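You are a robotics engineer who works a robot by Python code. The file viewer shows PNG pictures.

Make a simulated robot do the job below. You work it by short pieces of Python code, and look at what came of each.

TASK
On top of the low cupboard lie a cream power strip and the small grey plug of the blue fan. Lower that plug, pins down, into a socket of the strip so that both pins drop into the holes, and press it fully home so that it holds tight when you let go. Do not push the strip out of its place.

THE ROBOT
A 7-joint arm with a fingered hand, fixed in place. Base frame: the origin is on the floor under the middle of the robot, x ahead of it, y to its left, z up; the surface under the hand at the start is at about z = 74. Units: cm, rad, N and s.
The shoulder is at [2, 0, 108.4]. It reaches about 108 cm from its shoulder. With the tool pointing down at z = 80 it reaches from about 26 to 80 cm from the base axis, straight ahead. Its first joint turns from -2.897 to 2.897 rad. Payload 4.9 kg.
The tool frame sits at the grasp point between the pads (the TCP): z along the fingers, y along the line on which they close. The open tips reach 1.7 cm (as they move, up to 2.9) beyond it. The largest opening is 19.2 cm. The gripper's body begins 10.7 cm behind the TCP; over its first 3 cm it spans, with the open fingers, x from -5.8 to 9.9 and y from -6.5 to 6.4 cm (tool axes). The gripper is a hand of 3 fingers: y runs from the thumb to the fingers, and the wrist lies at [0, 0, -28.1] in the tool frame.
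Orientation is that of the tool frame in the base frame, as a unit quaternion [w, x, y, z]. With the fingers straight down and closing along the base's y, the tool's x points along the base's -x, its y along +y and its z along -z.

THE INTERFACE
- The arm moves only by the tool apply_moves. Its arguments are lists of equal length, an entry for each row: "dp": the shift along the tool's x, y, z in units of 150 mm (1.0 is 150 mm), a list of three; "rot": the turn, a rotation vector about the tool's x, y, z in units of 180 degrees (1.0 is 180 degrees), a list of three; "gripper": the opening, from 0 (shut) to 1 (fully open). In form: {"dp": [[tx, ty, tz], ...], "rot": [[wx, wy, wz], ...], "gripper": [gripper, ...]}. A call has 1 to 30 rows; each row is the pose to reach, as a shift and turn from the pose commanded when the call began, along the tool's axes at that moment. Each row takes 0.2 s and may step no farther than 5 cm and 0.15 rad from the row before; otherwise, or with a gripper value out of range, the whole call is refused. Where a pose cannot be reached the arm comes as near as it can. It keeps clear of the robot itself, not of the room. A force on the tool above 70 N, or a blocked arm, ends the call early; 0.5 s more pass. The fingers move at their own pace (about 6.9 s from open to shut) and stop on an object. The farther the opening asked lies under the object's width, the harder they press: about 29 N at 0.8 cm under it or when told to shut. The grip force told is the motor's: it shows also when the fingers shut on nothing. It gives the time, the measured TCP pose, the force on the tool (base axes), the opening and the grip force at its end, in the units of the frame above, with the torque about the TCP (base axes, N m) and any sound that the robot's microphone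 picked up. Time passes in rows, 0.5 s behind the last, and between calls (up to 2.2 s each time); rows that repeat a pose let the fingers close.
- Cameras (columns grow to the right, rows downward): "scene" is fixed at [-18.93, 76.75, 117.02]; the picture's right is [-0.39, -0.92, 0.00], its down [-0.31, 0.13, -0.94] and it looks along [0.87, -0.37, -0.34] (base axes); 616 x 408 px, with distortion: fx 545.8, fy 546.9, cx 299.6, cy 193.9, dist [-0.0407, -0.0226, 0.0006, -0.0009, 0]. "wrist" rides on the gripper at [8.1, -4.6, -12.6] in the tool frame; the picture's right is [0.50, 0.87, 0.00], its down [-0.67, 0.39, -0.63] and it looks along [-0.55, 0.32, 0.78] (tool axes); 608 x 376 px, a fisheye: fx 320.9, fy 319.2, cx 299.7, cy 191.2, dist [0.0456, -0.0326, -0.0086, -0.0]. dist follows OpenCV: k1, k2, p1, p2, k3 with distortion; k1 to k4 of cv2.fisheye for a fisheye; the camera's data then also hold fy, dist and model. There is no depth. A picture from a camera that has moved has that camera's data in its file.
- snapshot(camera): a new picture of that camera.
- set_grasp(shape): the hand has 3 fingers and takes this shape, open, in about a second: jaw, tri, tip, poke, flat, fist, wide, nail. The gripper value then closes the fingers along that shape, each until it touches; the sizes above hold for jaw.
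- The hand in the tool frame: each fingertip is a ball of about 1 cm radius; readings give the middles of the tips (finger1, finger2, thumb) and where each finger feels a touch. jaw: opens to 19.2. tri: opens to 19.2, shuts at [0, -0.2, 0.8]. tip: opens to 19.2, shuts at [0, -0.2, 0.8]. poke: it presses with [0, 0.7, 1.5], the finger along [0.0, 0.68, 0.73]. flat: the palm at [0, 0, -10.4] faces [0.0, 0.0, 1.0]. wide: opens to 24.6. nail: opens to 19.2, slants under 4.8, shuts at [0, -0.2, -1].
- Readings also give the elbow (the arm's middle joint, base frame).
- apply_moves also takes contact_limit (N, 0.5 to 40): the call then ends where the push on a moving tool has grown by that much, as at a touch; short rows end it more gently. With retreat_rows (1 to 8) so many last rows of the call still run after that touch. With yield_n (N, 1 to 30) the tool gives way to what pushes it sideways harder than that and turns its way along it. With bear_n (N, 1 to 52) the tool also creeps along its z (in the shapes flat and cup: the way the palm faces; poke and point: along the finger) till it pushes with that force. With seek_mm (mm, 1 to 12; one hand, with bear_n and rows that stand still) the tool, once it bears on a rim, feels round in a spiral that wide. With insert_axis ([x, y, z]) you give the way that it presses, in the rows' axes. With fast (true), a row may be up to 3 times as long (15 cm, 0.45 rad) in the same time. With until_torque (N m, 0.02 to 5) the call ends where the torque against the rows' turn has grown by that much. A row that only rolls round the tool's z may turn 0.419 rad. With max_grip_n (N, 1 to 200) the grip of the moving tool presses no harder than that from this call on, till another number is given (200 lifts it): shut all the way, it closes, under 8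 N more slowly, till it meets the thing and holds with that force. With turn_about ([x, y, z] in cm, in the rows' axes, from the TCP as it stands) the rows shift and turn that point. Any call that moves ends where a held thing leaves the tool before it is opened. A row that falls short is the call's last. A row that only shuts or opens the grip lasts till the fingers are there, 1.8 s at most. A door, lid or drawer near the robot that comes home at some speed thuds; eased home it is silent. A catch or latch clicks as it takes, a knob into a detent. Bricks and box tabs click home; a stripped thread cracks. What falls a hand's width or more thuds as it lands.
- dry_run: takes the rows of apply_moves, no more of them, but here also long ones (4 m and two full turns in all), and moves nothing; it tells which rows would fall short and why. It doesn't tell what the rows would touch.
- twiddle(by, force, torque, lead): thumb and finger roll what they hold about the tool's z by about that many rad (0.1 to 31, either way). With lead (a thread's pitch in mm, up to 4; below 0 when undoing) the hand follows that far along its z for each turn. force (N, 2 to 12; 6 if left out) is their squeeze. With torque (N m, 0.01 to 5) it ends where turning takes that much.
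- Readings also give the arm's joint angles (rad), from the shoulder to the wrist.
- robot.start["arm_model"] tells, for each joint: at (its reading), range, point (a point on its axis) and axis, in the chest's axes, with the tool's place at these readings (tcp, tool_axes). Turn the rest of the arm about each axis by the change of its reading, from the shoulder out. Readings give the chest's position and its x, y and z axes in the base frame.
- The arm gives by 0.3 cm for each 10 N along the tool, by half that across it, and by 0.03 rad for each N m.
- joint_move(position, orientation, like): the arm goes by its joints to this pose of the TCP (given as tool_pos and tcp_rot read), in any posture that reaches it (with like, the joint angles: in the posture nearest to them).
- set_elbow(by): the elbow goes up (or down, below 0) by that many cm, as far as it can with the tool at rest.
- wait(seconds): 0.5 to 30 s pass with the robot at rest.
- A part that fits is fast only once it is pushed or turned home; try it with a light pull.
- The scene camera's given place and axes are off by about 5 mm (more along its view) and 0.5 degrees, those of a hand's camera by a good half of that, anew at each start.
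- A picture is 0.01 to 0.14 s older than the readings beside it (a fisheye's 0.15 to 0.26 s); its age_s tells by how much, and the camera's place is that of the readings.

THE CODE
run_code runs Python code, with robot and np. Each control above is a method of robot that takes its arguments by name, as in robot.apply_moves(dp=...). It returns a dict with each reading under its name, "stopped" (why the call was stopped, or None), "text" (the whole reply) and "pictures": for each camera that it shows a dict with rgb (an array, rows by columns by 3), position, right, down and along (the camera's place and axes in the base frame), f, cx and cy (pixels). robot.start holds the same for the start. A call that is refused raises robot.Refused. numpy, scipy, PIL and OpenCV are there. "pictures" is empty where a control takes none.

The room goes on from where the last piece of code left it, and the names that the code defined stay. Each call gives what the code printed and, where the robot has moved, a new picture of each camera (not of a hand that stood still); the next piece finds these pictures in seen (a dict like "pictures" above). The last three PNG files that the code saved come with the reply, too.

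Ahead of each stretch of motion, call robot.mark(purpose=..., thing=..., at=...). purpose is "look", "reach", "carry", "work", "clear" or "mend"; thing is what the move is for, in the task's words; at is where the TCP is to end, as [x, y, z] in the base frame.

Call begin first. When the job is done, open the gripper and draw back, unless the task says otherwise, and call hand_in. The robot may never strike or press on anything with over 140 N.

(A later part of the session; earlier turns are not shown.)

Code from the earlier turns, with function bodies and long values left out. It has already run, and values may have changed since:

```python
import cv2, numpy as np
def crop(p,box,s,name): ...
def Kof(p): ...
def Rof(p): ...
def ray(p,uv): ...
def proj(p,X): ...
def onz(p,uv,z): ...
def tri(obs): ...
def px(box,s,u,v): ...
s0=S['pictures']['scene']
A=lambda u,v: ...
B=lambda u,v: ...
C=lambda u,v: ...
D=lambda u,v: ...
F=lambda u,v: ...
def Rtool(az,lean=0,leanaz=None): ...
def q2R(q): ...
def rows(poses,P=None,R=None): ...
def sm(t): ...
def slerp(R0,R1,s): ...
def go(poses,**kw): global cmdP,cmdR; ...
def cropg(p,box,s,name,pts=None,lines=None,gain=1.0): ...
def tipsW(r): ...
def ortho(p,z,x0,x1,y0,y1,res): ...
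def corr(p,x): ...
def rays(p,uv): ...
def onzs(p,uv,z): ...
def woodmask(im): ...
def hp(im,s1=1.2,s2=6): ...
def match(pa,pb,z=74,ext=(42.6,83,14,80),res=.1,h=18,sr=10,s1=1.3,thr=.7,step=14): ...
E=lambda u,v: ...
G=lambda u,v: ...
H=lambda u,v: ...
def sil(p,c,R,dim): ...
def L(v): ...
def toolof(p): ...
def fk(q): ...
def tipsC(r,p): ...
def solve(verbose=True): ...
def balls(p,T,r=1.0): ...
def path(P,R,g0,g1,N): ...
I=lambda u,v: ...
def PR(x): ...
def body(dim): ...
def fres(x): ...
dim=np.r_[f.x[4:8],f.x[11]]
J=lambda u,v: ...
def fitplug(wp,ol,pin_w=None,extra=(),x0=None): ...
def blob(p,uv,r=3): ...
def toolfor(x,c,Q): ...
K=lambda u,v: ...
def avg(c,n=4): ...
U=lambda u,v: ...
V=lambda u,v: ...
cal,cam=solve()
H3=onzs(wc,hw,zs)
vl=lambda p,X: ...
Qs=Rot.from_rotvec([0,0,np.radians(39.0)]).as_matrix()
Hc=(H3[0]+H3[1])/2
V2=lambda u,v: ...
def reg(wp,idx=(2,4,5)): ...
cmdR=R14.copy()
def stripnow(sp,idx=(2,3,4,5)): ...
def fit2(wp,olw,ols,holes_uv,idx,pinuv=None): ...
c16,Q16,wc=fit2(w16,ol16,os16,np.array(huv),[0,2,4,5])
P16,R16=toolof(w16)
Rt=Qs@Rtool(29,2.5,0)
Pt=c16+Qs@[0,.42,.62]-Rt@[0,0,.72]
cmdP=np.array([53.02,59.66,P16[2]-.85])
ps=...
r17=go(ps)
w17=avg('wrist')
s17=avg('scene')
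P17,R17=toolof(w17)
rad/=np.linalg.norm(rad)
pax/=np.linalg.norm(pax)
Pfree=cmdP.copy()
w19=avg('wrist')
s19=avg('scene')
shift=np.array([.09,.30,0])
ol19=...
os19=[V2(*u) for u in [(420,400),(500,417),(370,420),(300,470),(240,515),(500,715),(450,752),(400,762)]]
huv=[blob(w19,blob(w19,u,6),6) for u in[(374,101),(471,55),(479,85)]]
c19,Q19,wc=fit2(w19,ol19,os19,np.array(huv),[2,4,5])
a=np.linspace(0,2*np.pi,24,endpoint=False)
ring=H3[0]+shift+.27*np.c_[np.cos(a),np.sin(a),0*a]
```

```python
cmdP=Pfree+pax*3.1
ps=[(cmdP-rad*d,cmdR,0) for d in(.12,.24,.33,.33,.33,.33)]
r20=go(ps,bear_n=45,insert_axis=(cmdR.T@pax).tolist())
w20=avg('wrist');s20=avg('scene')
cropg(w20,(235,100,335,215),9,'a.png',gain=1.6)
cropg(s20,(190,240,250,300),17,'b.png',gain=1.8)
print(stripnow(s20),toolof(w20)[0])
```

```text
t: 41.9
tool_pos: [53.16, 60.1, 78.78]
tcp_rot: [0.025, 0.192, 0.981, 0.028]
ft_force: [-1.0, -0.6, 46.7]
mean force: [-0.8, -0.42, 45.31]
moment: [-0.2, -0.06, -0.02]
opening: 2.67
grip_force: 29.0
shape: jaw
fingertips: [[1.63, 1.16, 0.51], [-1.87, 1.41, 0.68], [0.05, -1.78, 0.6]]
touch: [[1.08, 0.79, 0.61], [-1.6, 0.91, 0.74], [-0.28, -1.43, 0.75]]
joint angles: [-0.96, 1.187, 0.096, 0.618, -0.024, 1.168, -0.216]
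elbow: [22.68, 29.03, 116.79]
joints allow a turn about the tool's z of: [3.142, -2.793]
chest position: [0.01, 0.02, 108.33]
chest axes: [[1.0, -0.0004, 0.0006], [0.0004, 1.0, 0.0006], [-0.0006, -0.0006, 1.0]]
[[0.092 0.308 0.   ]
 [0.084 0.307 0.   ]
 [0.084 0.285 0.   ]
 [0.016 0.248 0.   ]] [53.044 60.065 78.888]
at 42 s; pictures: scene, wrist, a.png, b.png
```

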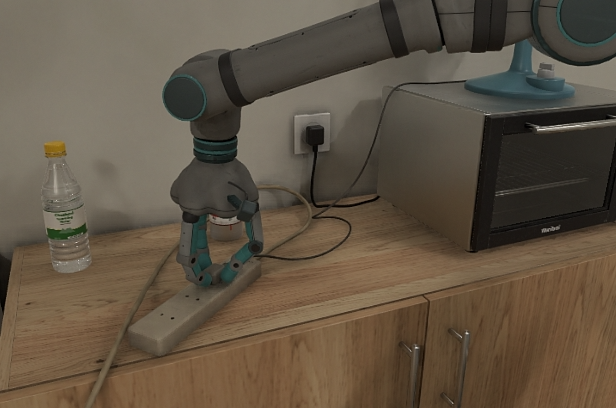

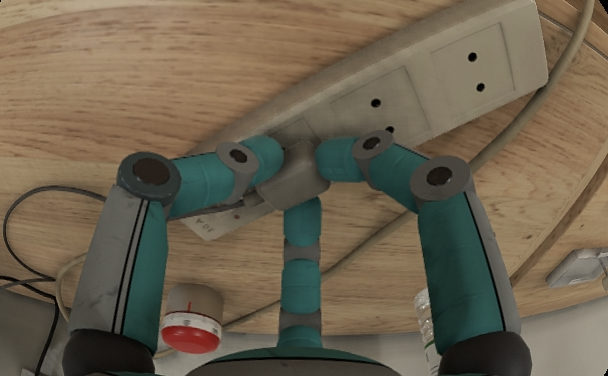

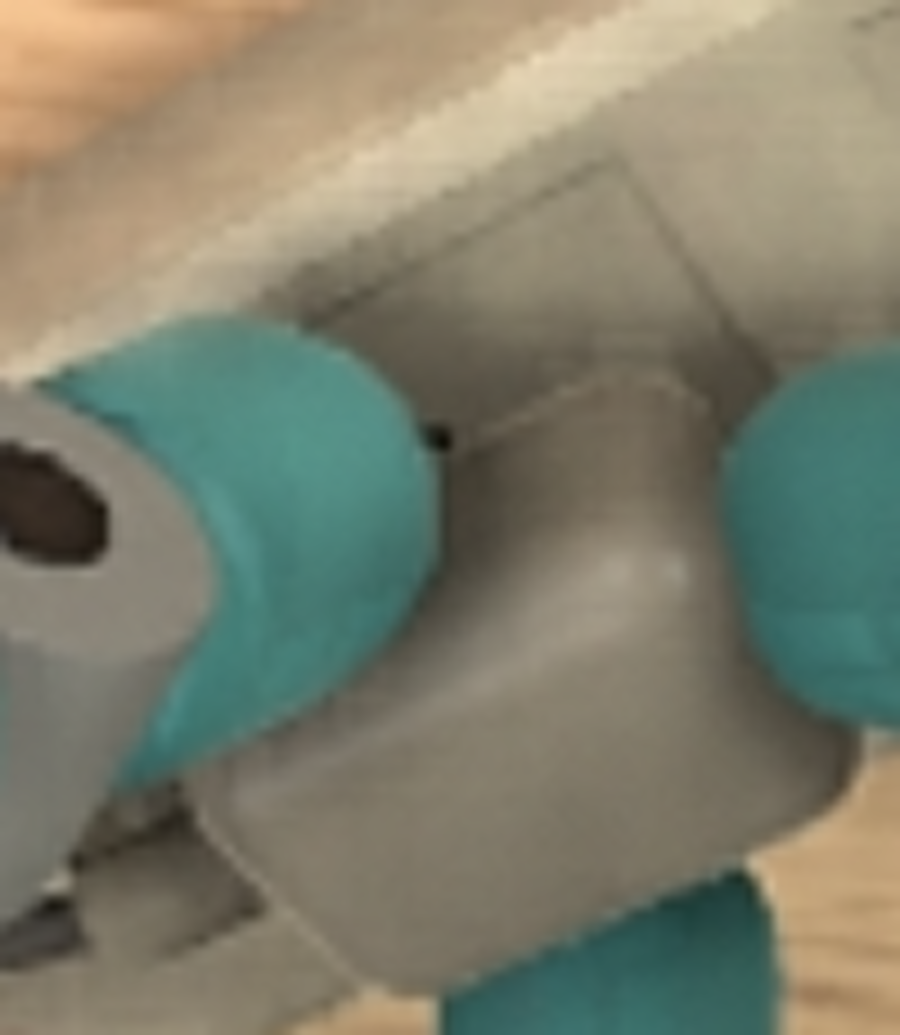

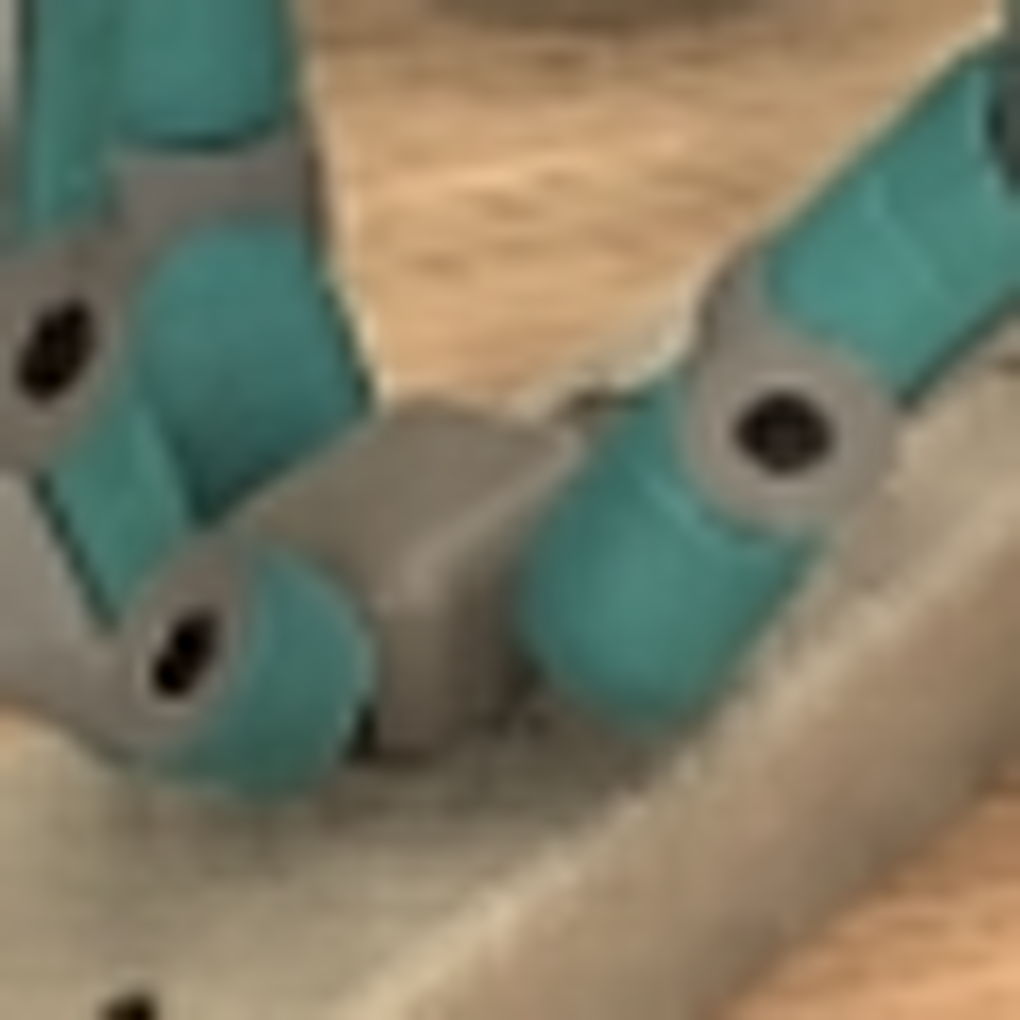

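```python
uax=np.array([0,0,-1.])-rad*.36;uax/=np.linalg.norm(uax)
robot.mark(purpose='work',thing='small grey plug, light pull to check that it holds',at=[53.2,60.1,79.3])
r21=go([(cmdP,cmdR,0)]*10,bear_n=1,insert_axis=(cmdR.T@uax).tolist())
Fz=r21['ft_force'][2]
s21=avg('scene');print(stripnow(s21))
if Fz<6 and np.hypot(*r21['ft_force'][:2])<3:
    cmdP=np.array(r21['tool_pos'],float)
    dz=max(Fz,0)*.07+.25
    r22=go([(cmdP+[0,0,dz*a],cmdR,0) for a in(.5,1,1,1,1)])
    w22=avg('wrist');s22=avg('scene')
    cropg(w22,(235,100,335,215),9,'a.png',gain=1.6)
    cropg(s22,(190,240,250,300),17,'b.png',gain=1.8)
    print(stripnow(s22),toolof(w22)[0])
```

```text
t: 44.1
tool_pos: [53.31, 60.16, 78.9]
tcp_rot: [0.017, 0.192, 0.981, 0.017]
ft_force: [-1.1, -1.0, 2.9]
mean force: [-1.22, -1.38, 12.26]
moment: [-0.07, -0.04, -0.02]
opening: 2.52
grip_force: 29.0
shape: jaw
fingertips: [[1.66, 1.02, 0.57], [-1.93, 1.24, 0.69], [-0.04, -2.0, 0.75]]
touch: [[1.08, 0.75, 0.59], [-1.6, 0.76, 0.74], [-0.23, -1.43, 0.67]]
joint angles: [-0.958, 1.269, 0.042, 0.534, -0.017, 1.253, -0.222]
elbow: [22.79, 29.06, 114.69]
joints allow a turn about the tool's z of: [3.142, -2.793]
chest position: [0.05, 0.07, 108.33]
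chest axes: [[1.0, -0.0004, 0.0], [0.0004, 1.0, -0.0001], [0.0, 0.0001, 1.0]]
[[0.162 0.336 0.   ]
 [0.138 0.372 0.   ]
 [0.115 0.319 0.   ]
 [0.092 0.333 0.   ]]
t: 45.8
tool_pos: [53.13, 60.18, 79.15]
tcp_rot: [0.015, 0.191, 0.981, 0.016]
ft_force: [0.3, 0.0, 0.5]
mean force: [-0.04, -0.26, -0.1]
moment: [-0.05, -0.01, -0.04]
opening: 2.41
grip_force: 20.3
shape: jaw
fingertips: [[1.71, 1.0, 0.72], [-1.83, 1.3, 0.8], [0.0, -2.13, 0.73]]
touch: [[1.07, 0.71, 0.71], [-1.57, 0.78, 0.73], [-0.32, -1.49, 0.91]]
joint angles: [-0.958, 1.265, 0.04, 0.536, -0.016, 1.257, -0.223]
elbow: [22.75, 29.2, 114.58]
joints allow a turn about the tool's z of: [3.142, -2.793]
chest position: [0.06, 0.08, 108.33]
chest axes: [[1.0, -0.0004, -0.0001], [0.0004, 1.0, -0.0002], [0.0001, 0.0002, 1.0]]
[[0.337 0.306 0.   ]
 [0.276 0.3   0.   ]
 [0.18  0.277 0.   ]
 [0.149 0.3   0.   ]] [53.166 60.141 79.351]
at 46 s; pictures: scene, wrist, a.png, b.png
```

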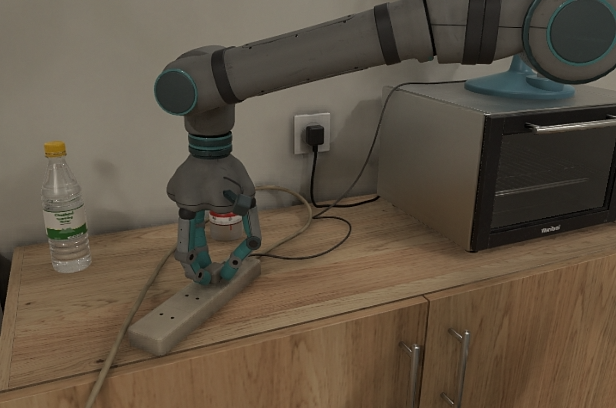

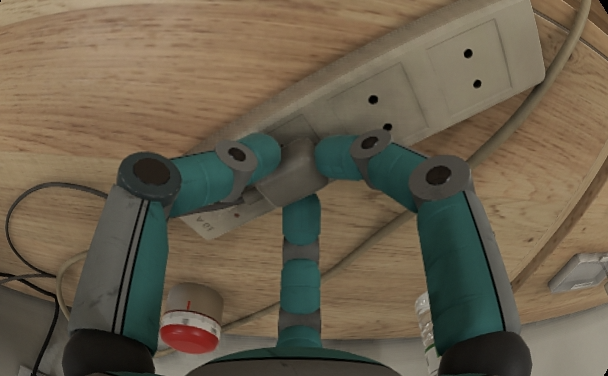

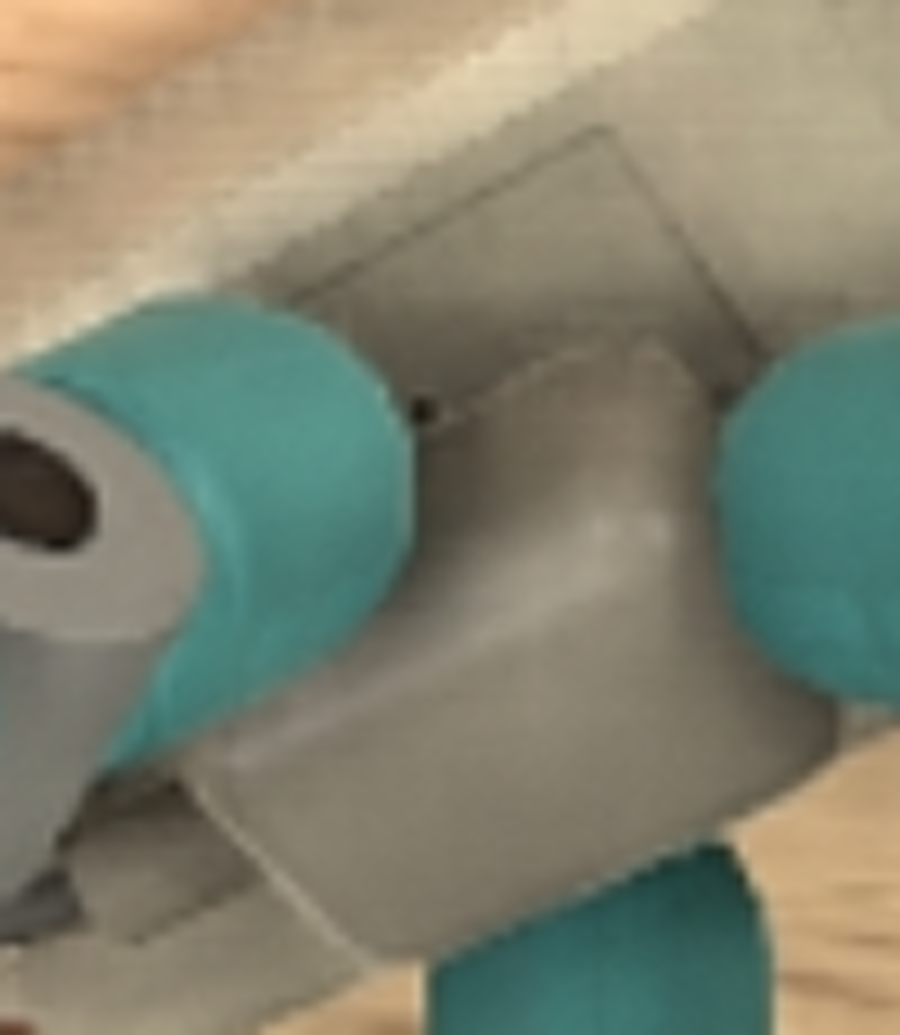

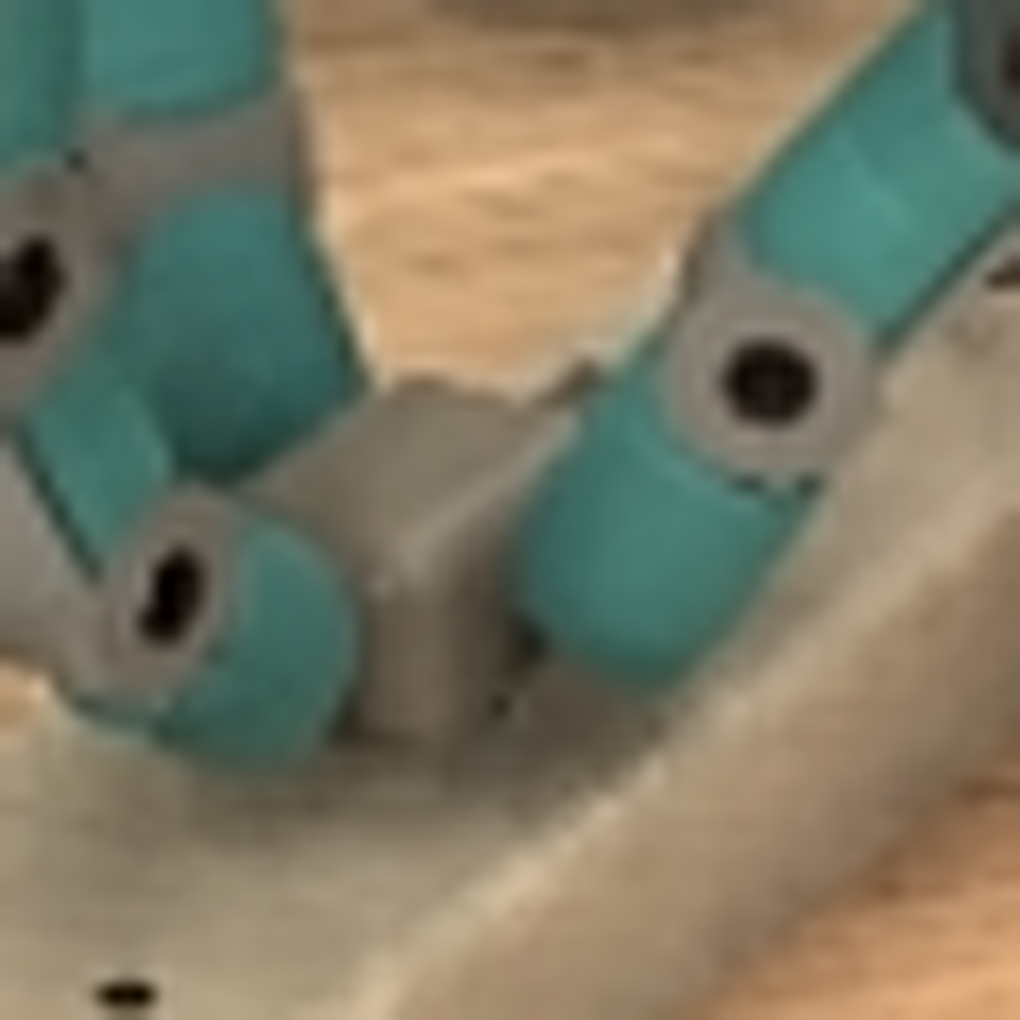

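```python
Pd=cmdP+[0,0,-.27];Pe=Pd+[0,0,14]-rad*7
robot.mark(purpose='clear',thing='small grey plug',at=Pe.tolist())
ps=[(cmdP+[0,0,-.14],cmdR,0),(Pd,cmdR,0)]+[(Pd,cmdR,g/19.2) for g in(3.2,4.0,4.8)]
N=12
for i in range(1,N+1):
    t=i/N;ps.append((Pd+np.array([0,0,14])*sm(t)-rad*7*sm((t-.3)/.7),cmdR,(4.8+5*t)/19.2))
r23=go(ps)
w23=avg('wrist');s23=avg('scene')
cropg(s23,(180,235,275,310),12,'a.png',gain=1.7)
cropg(s0,(180,235,275,310),12,'b.png',gain=1.7)
u=proj(corr(w23,cal[:6]),Hc)[0].astype(int);print(u)
cropg(w23,(max(u[0]-80,0),max(u[1]-45,0),u[0]+60,u[1]+60),8,'c.png',gain=1.4)
print(stripnow(s23))
```

```text
t: 51.1
tool_pos: [48.69, 54.71, 92.86]
tcp_rot: [0.015, 0.191, 0.981, 0.017]
ft_force: [-0.5, 0.2, 0.3]
moment: [0.01, -0.02, -0.03]
opening: 9.76
grip_force: 0.0
shape: jaw
fingertips: [[5.14, 2.93, 0.82], [-5.06, 2.82, 0.78], [-0.01, -5.89, 0.81]]
joint angles: [-0.965, 0.738, 0.169, 0.967, -0.014, 1.223, -0.216]
elbow: [18.51, 23.42, 129.78]
joints allow a turn about the tool's z of: [3.142, -2.793]
chest position: [0.06, 0.07, 108.33]
chest axes: [[1.0, -0.0004, -0.0001], [0.0004, 1.0, -0.0001], [0.0001, 0.0001, 1.0]]
[333 120]
[[0.086 0.277 0.   ]
 [0.078 0.273 0.   ]
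 [0.062 0.254 0.   ]
 [0.029 0.247 0.   ]]
at 51 s; pictures: scene, wrist, a.png, b.png, c.png
```

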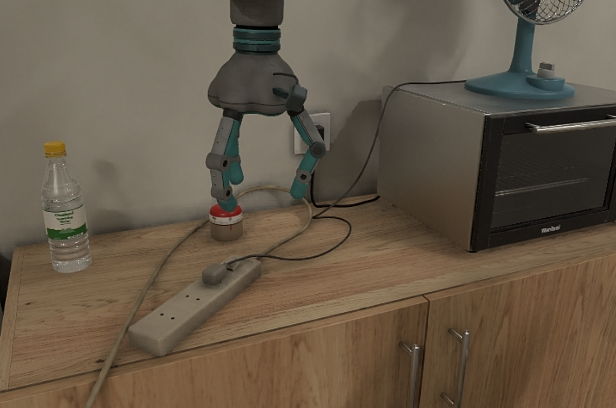

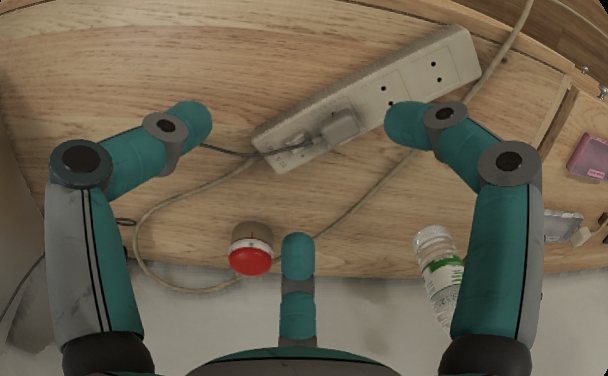

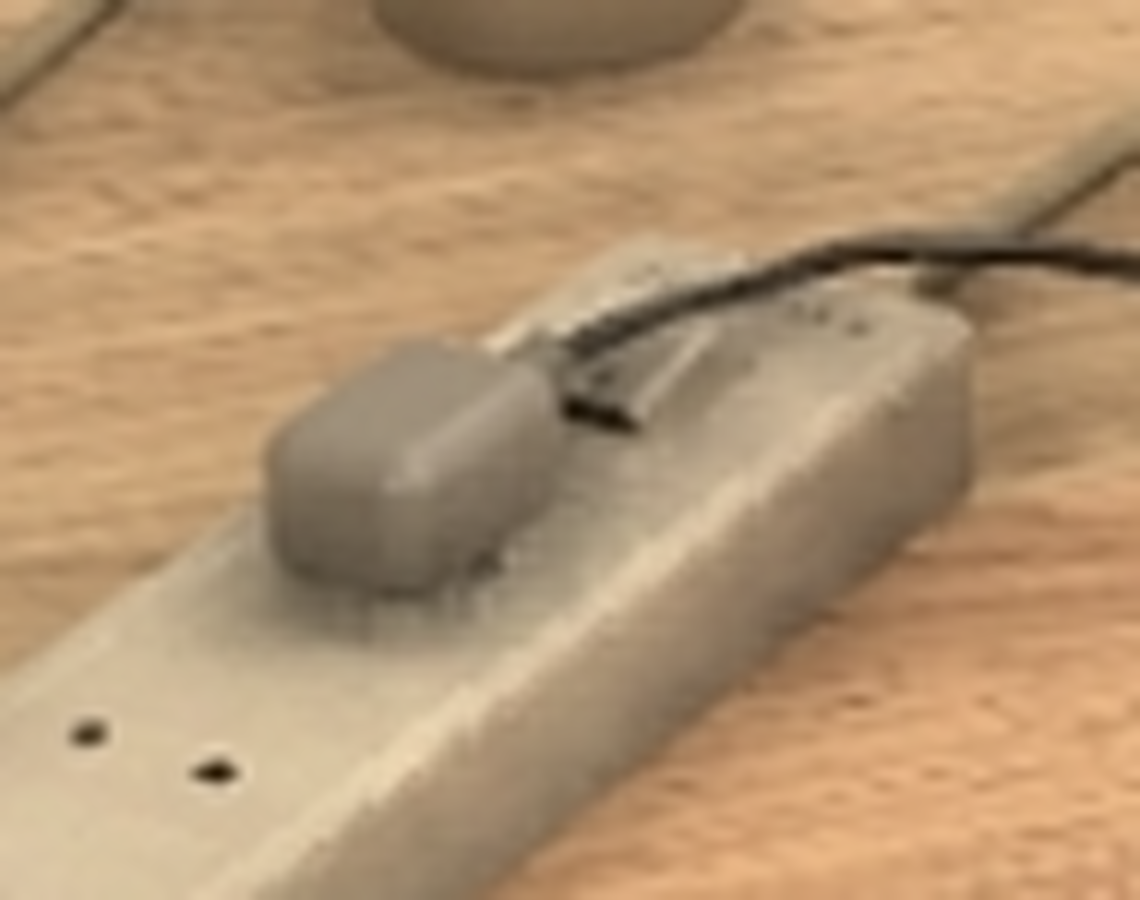

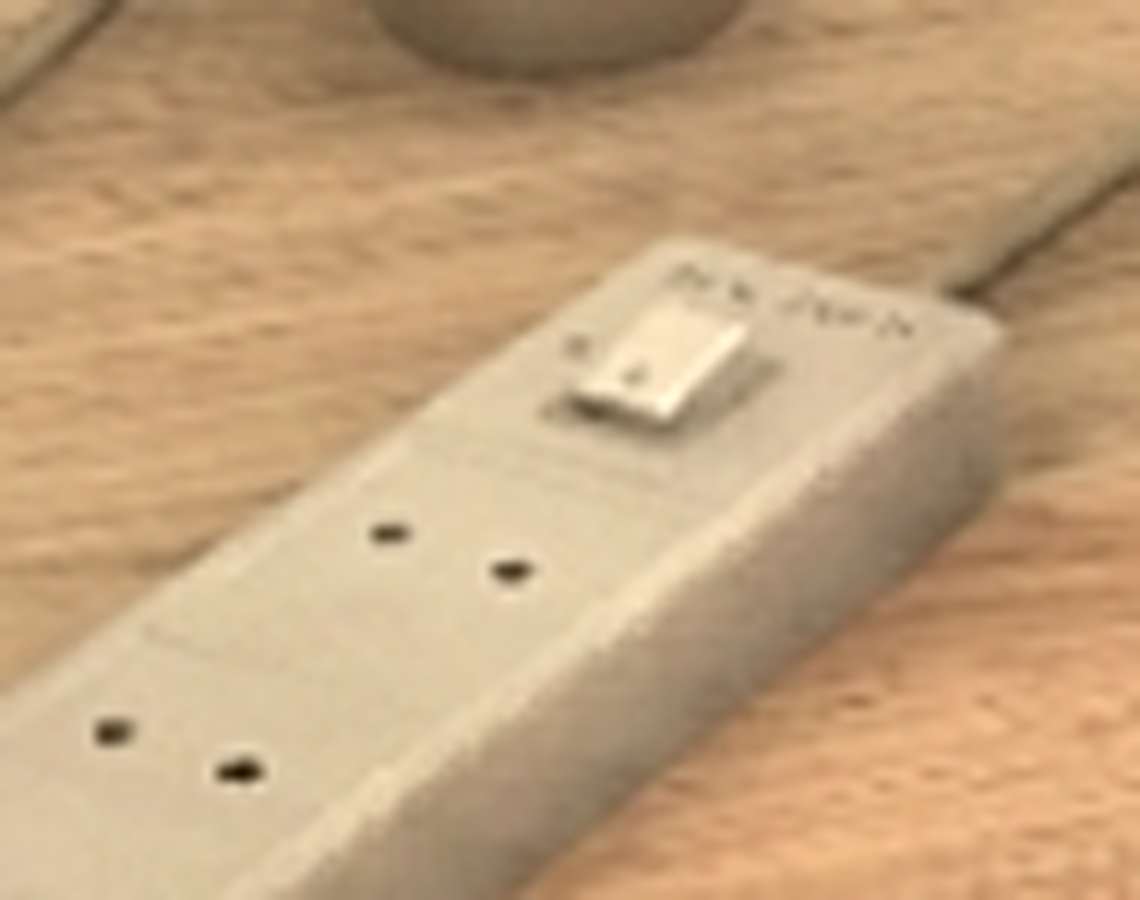

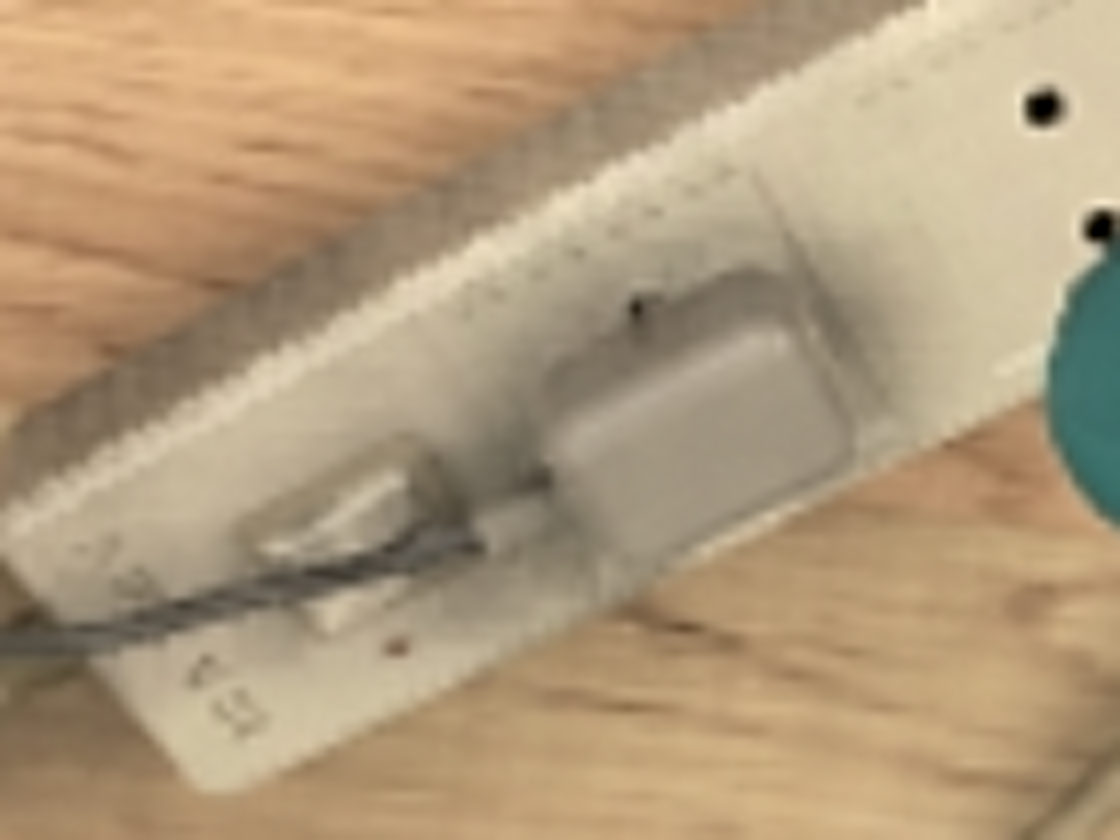

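Request:
hand_in()

```text
Handed in.
```

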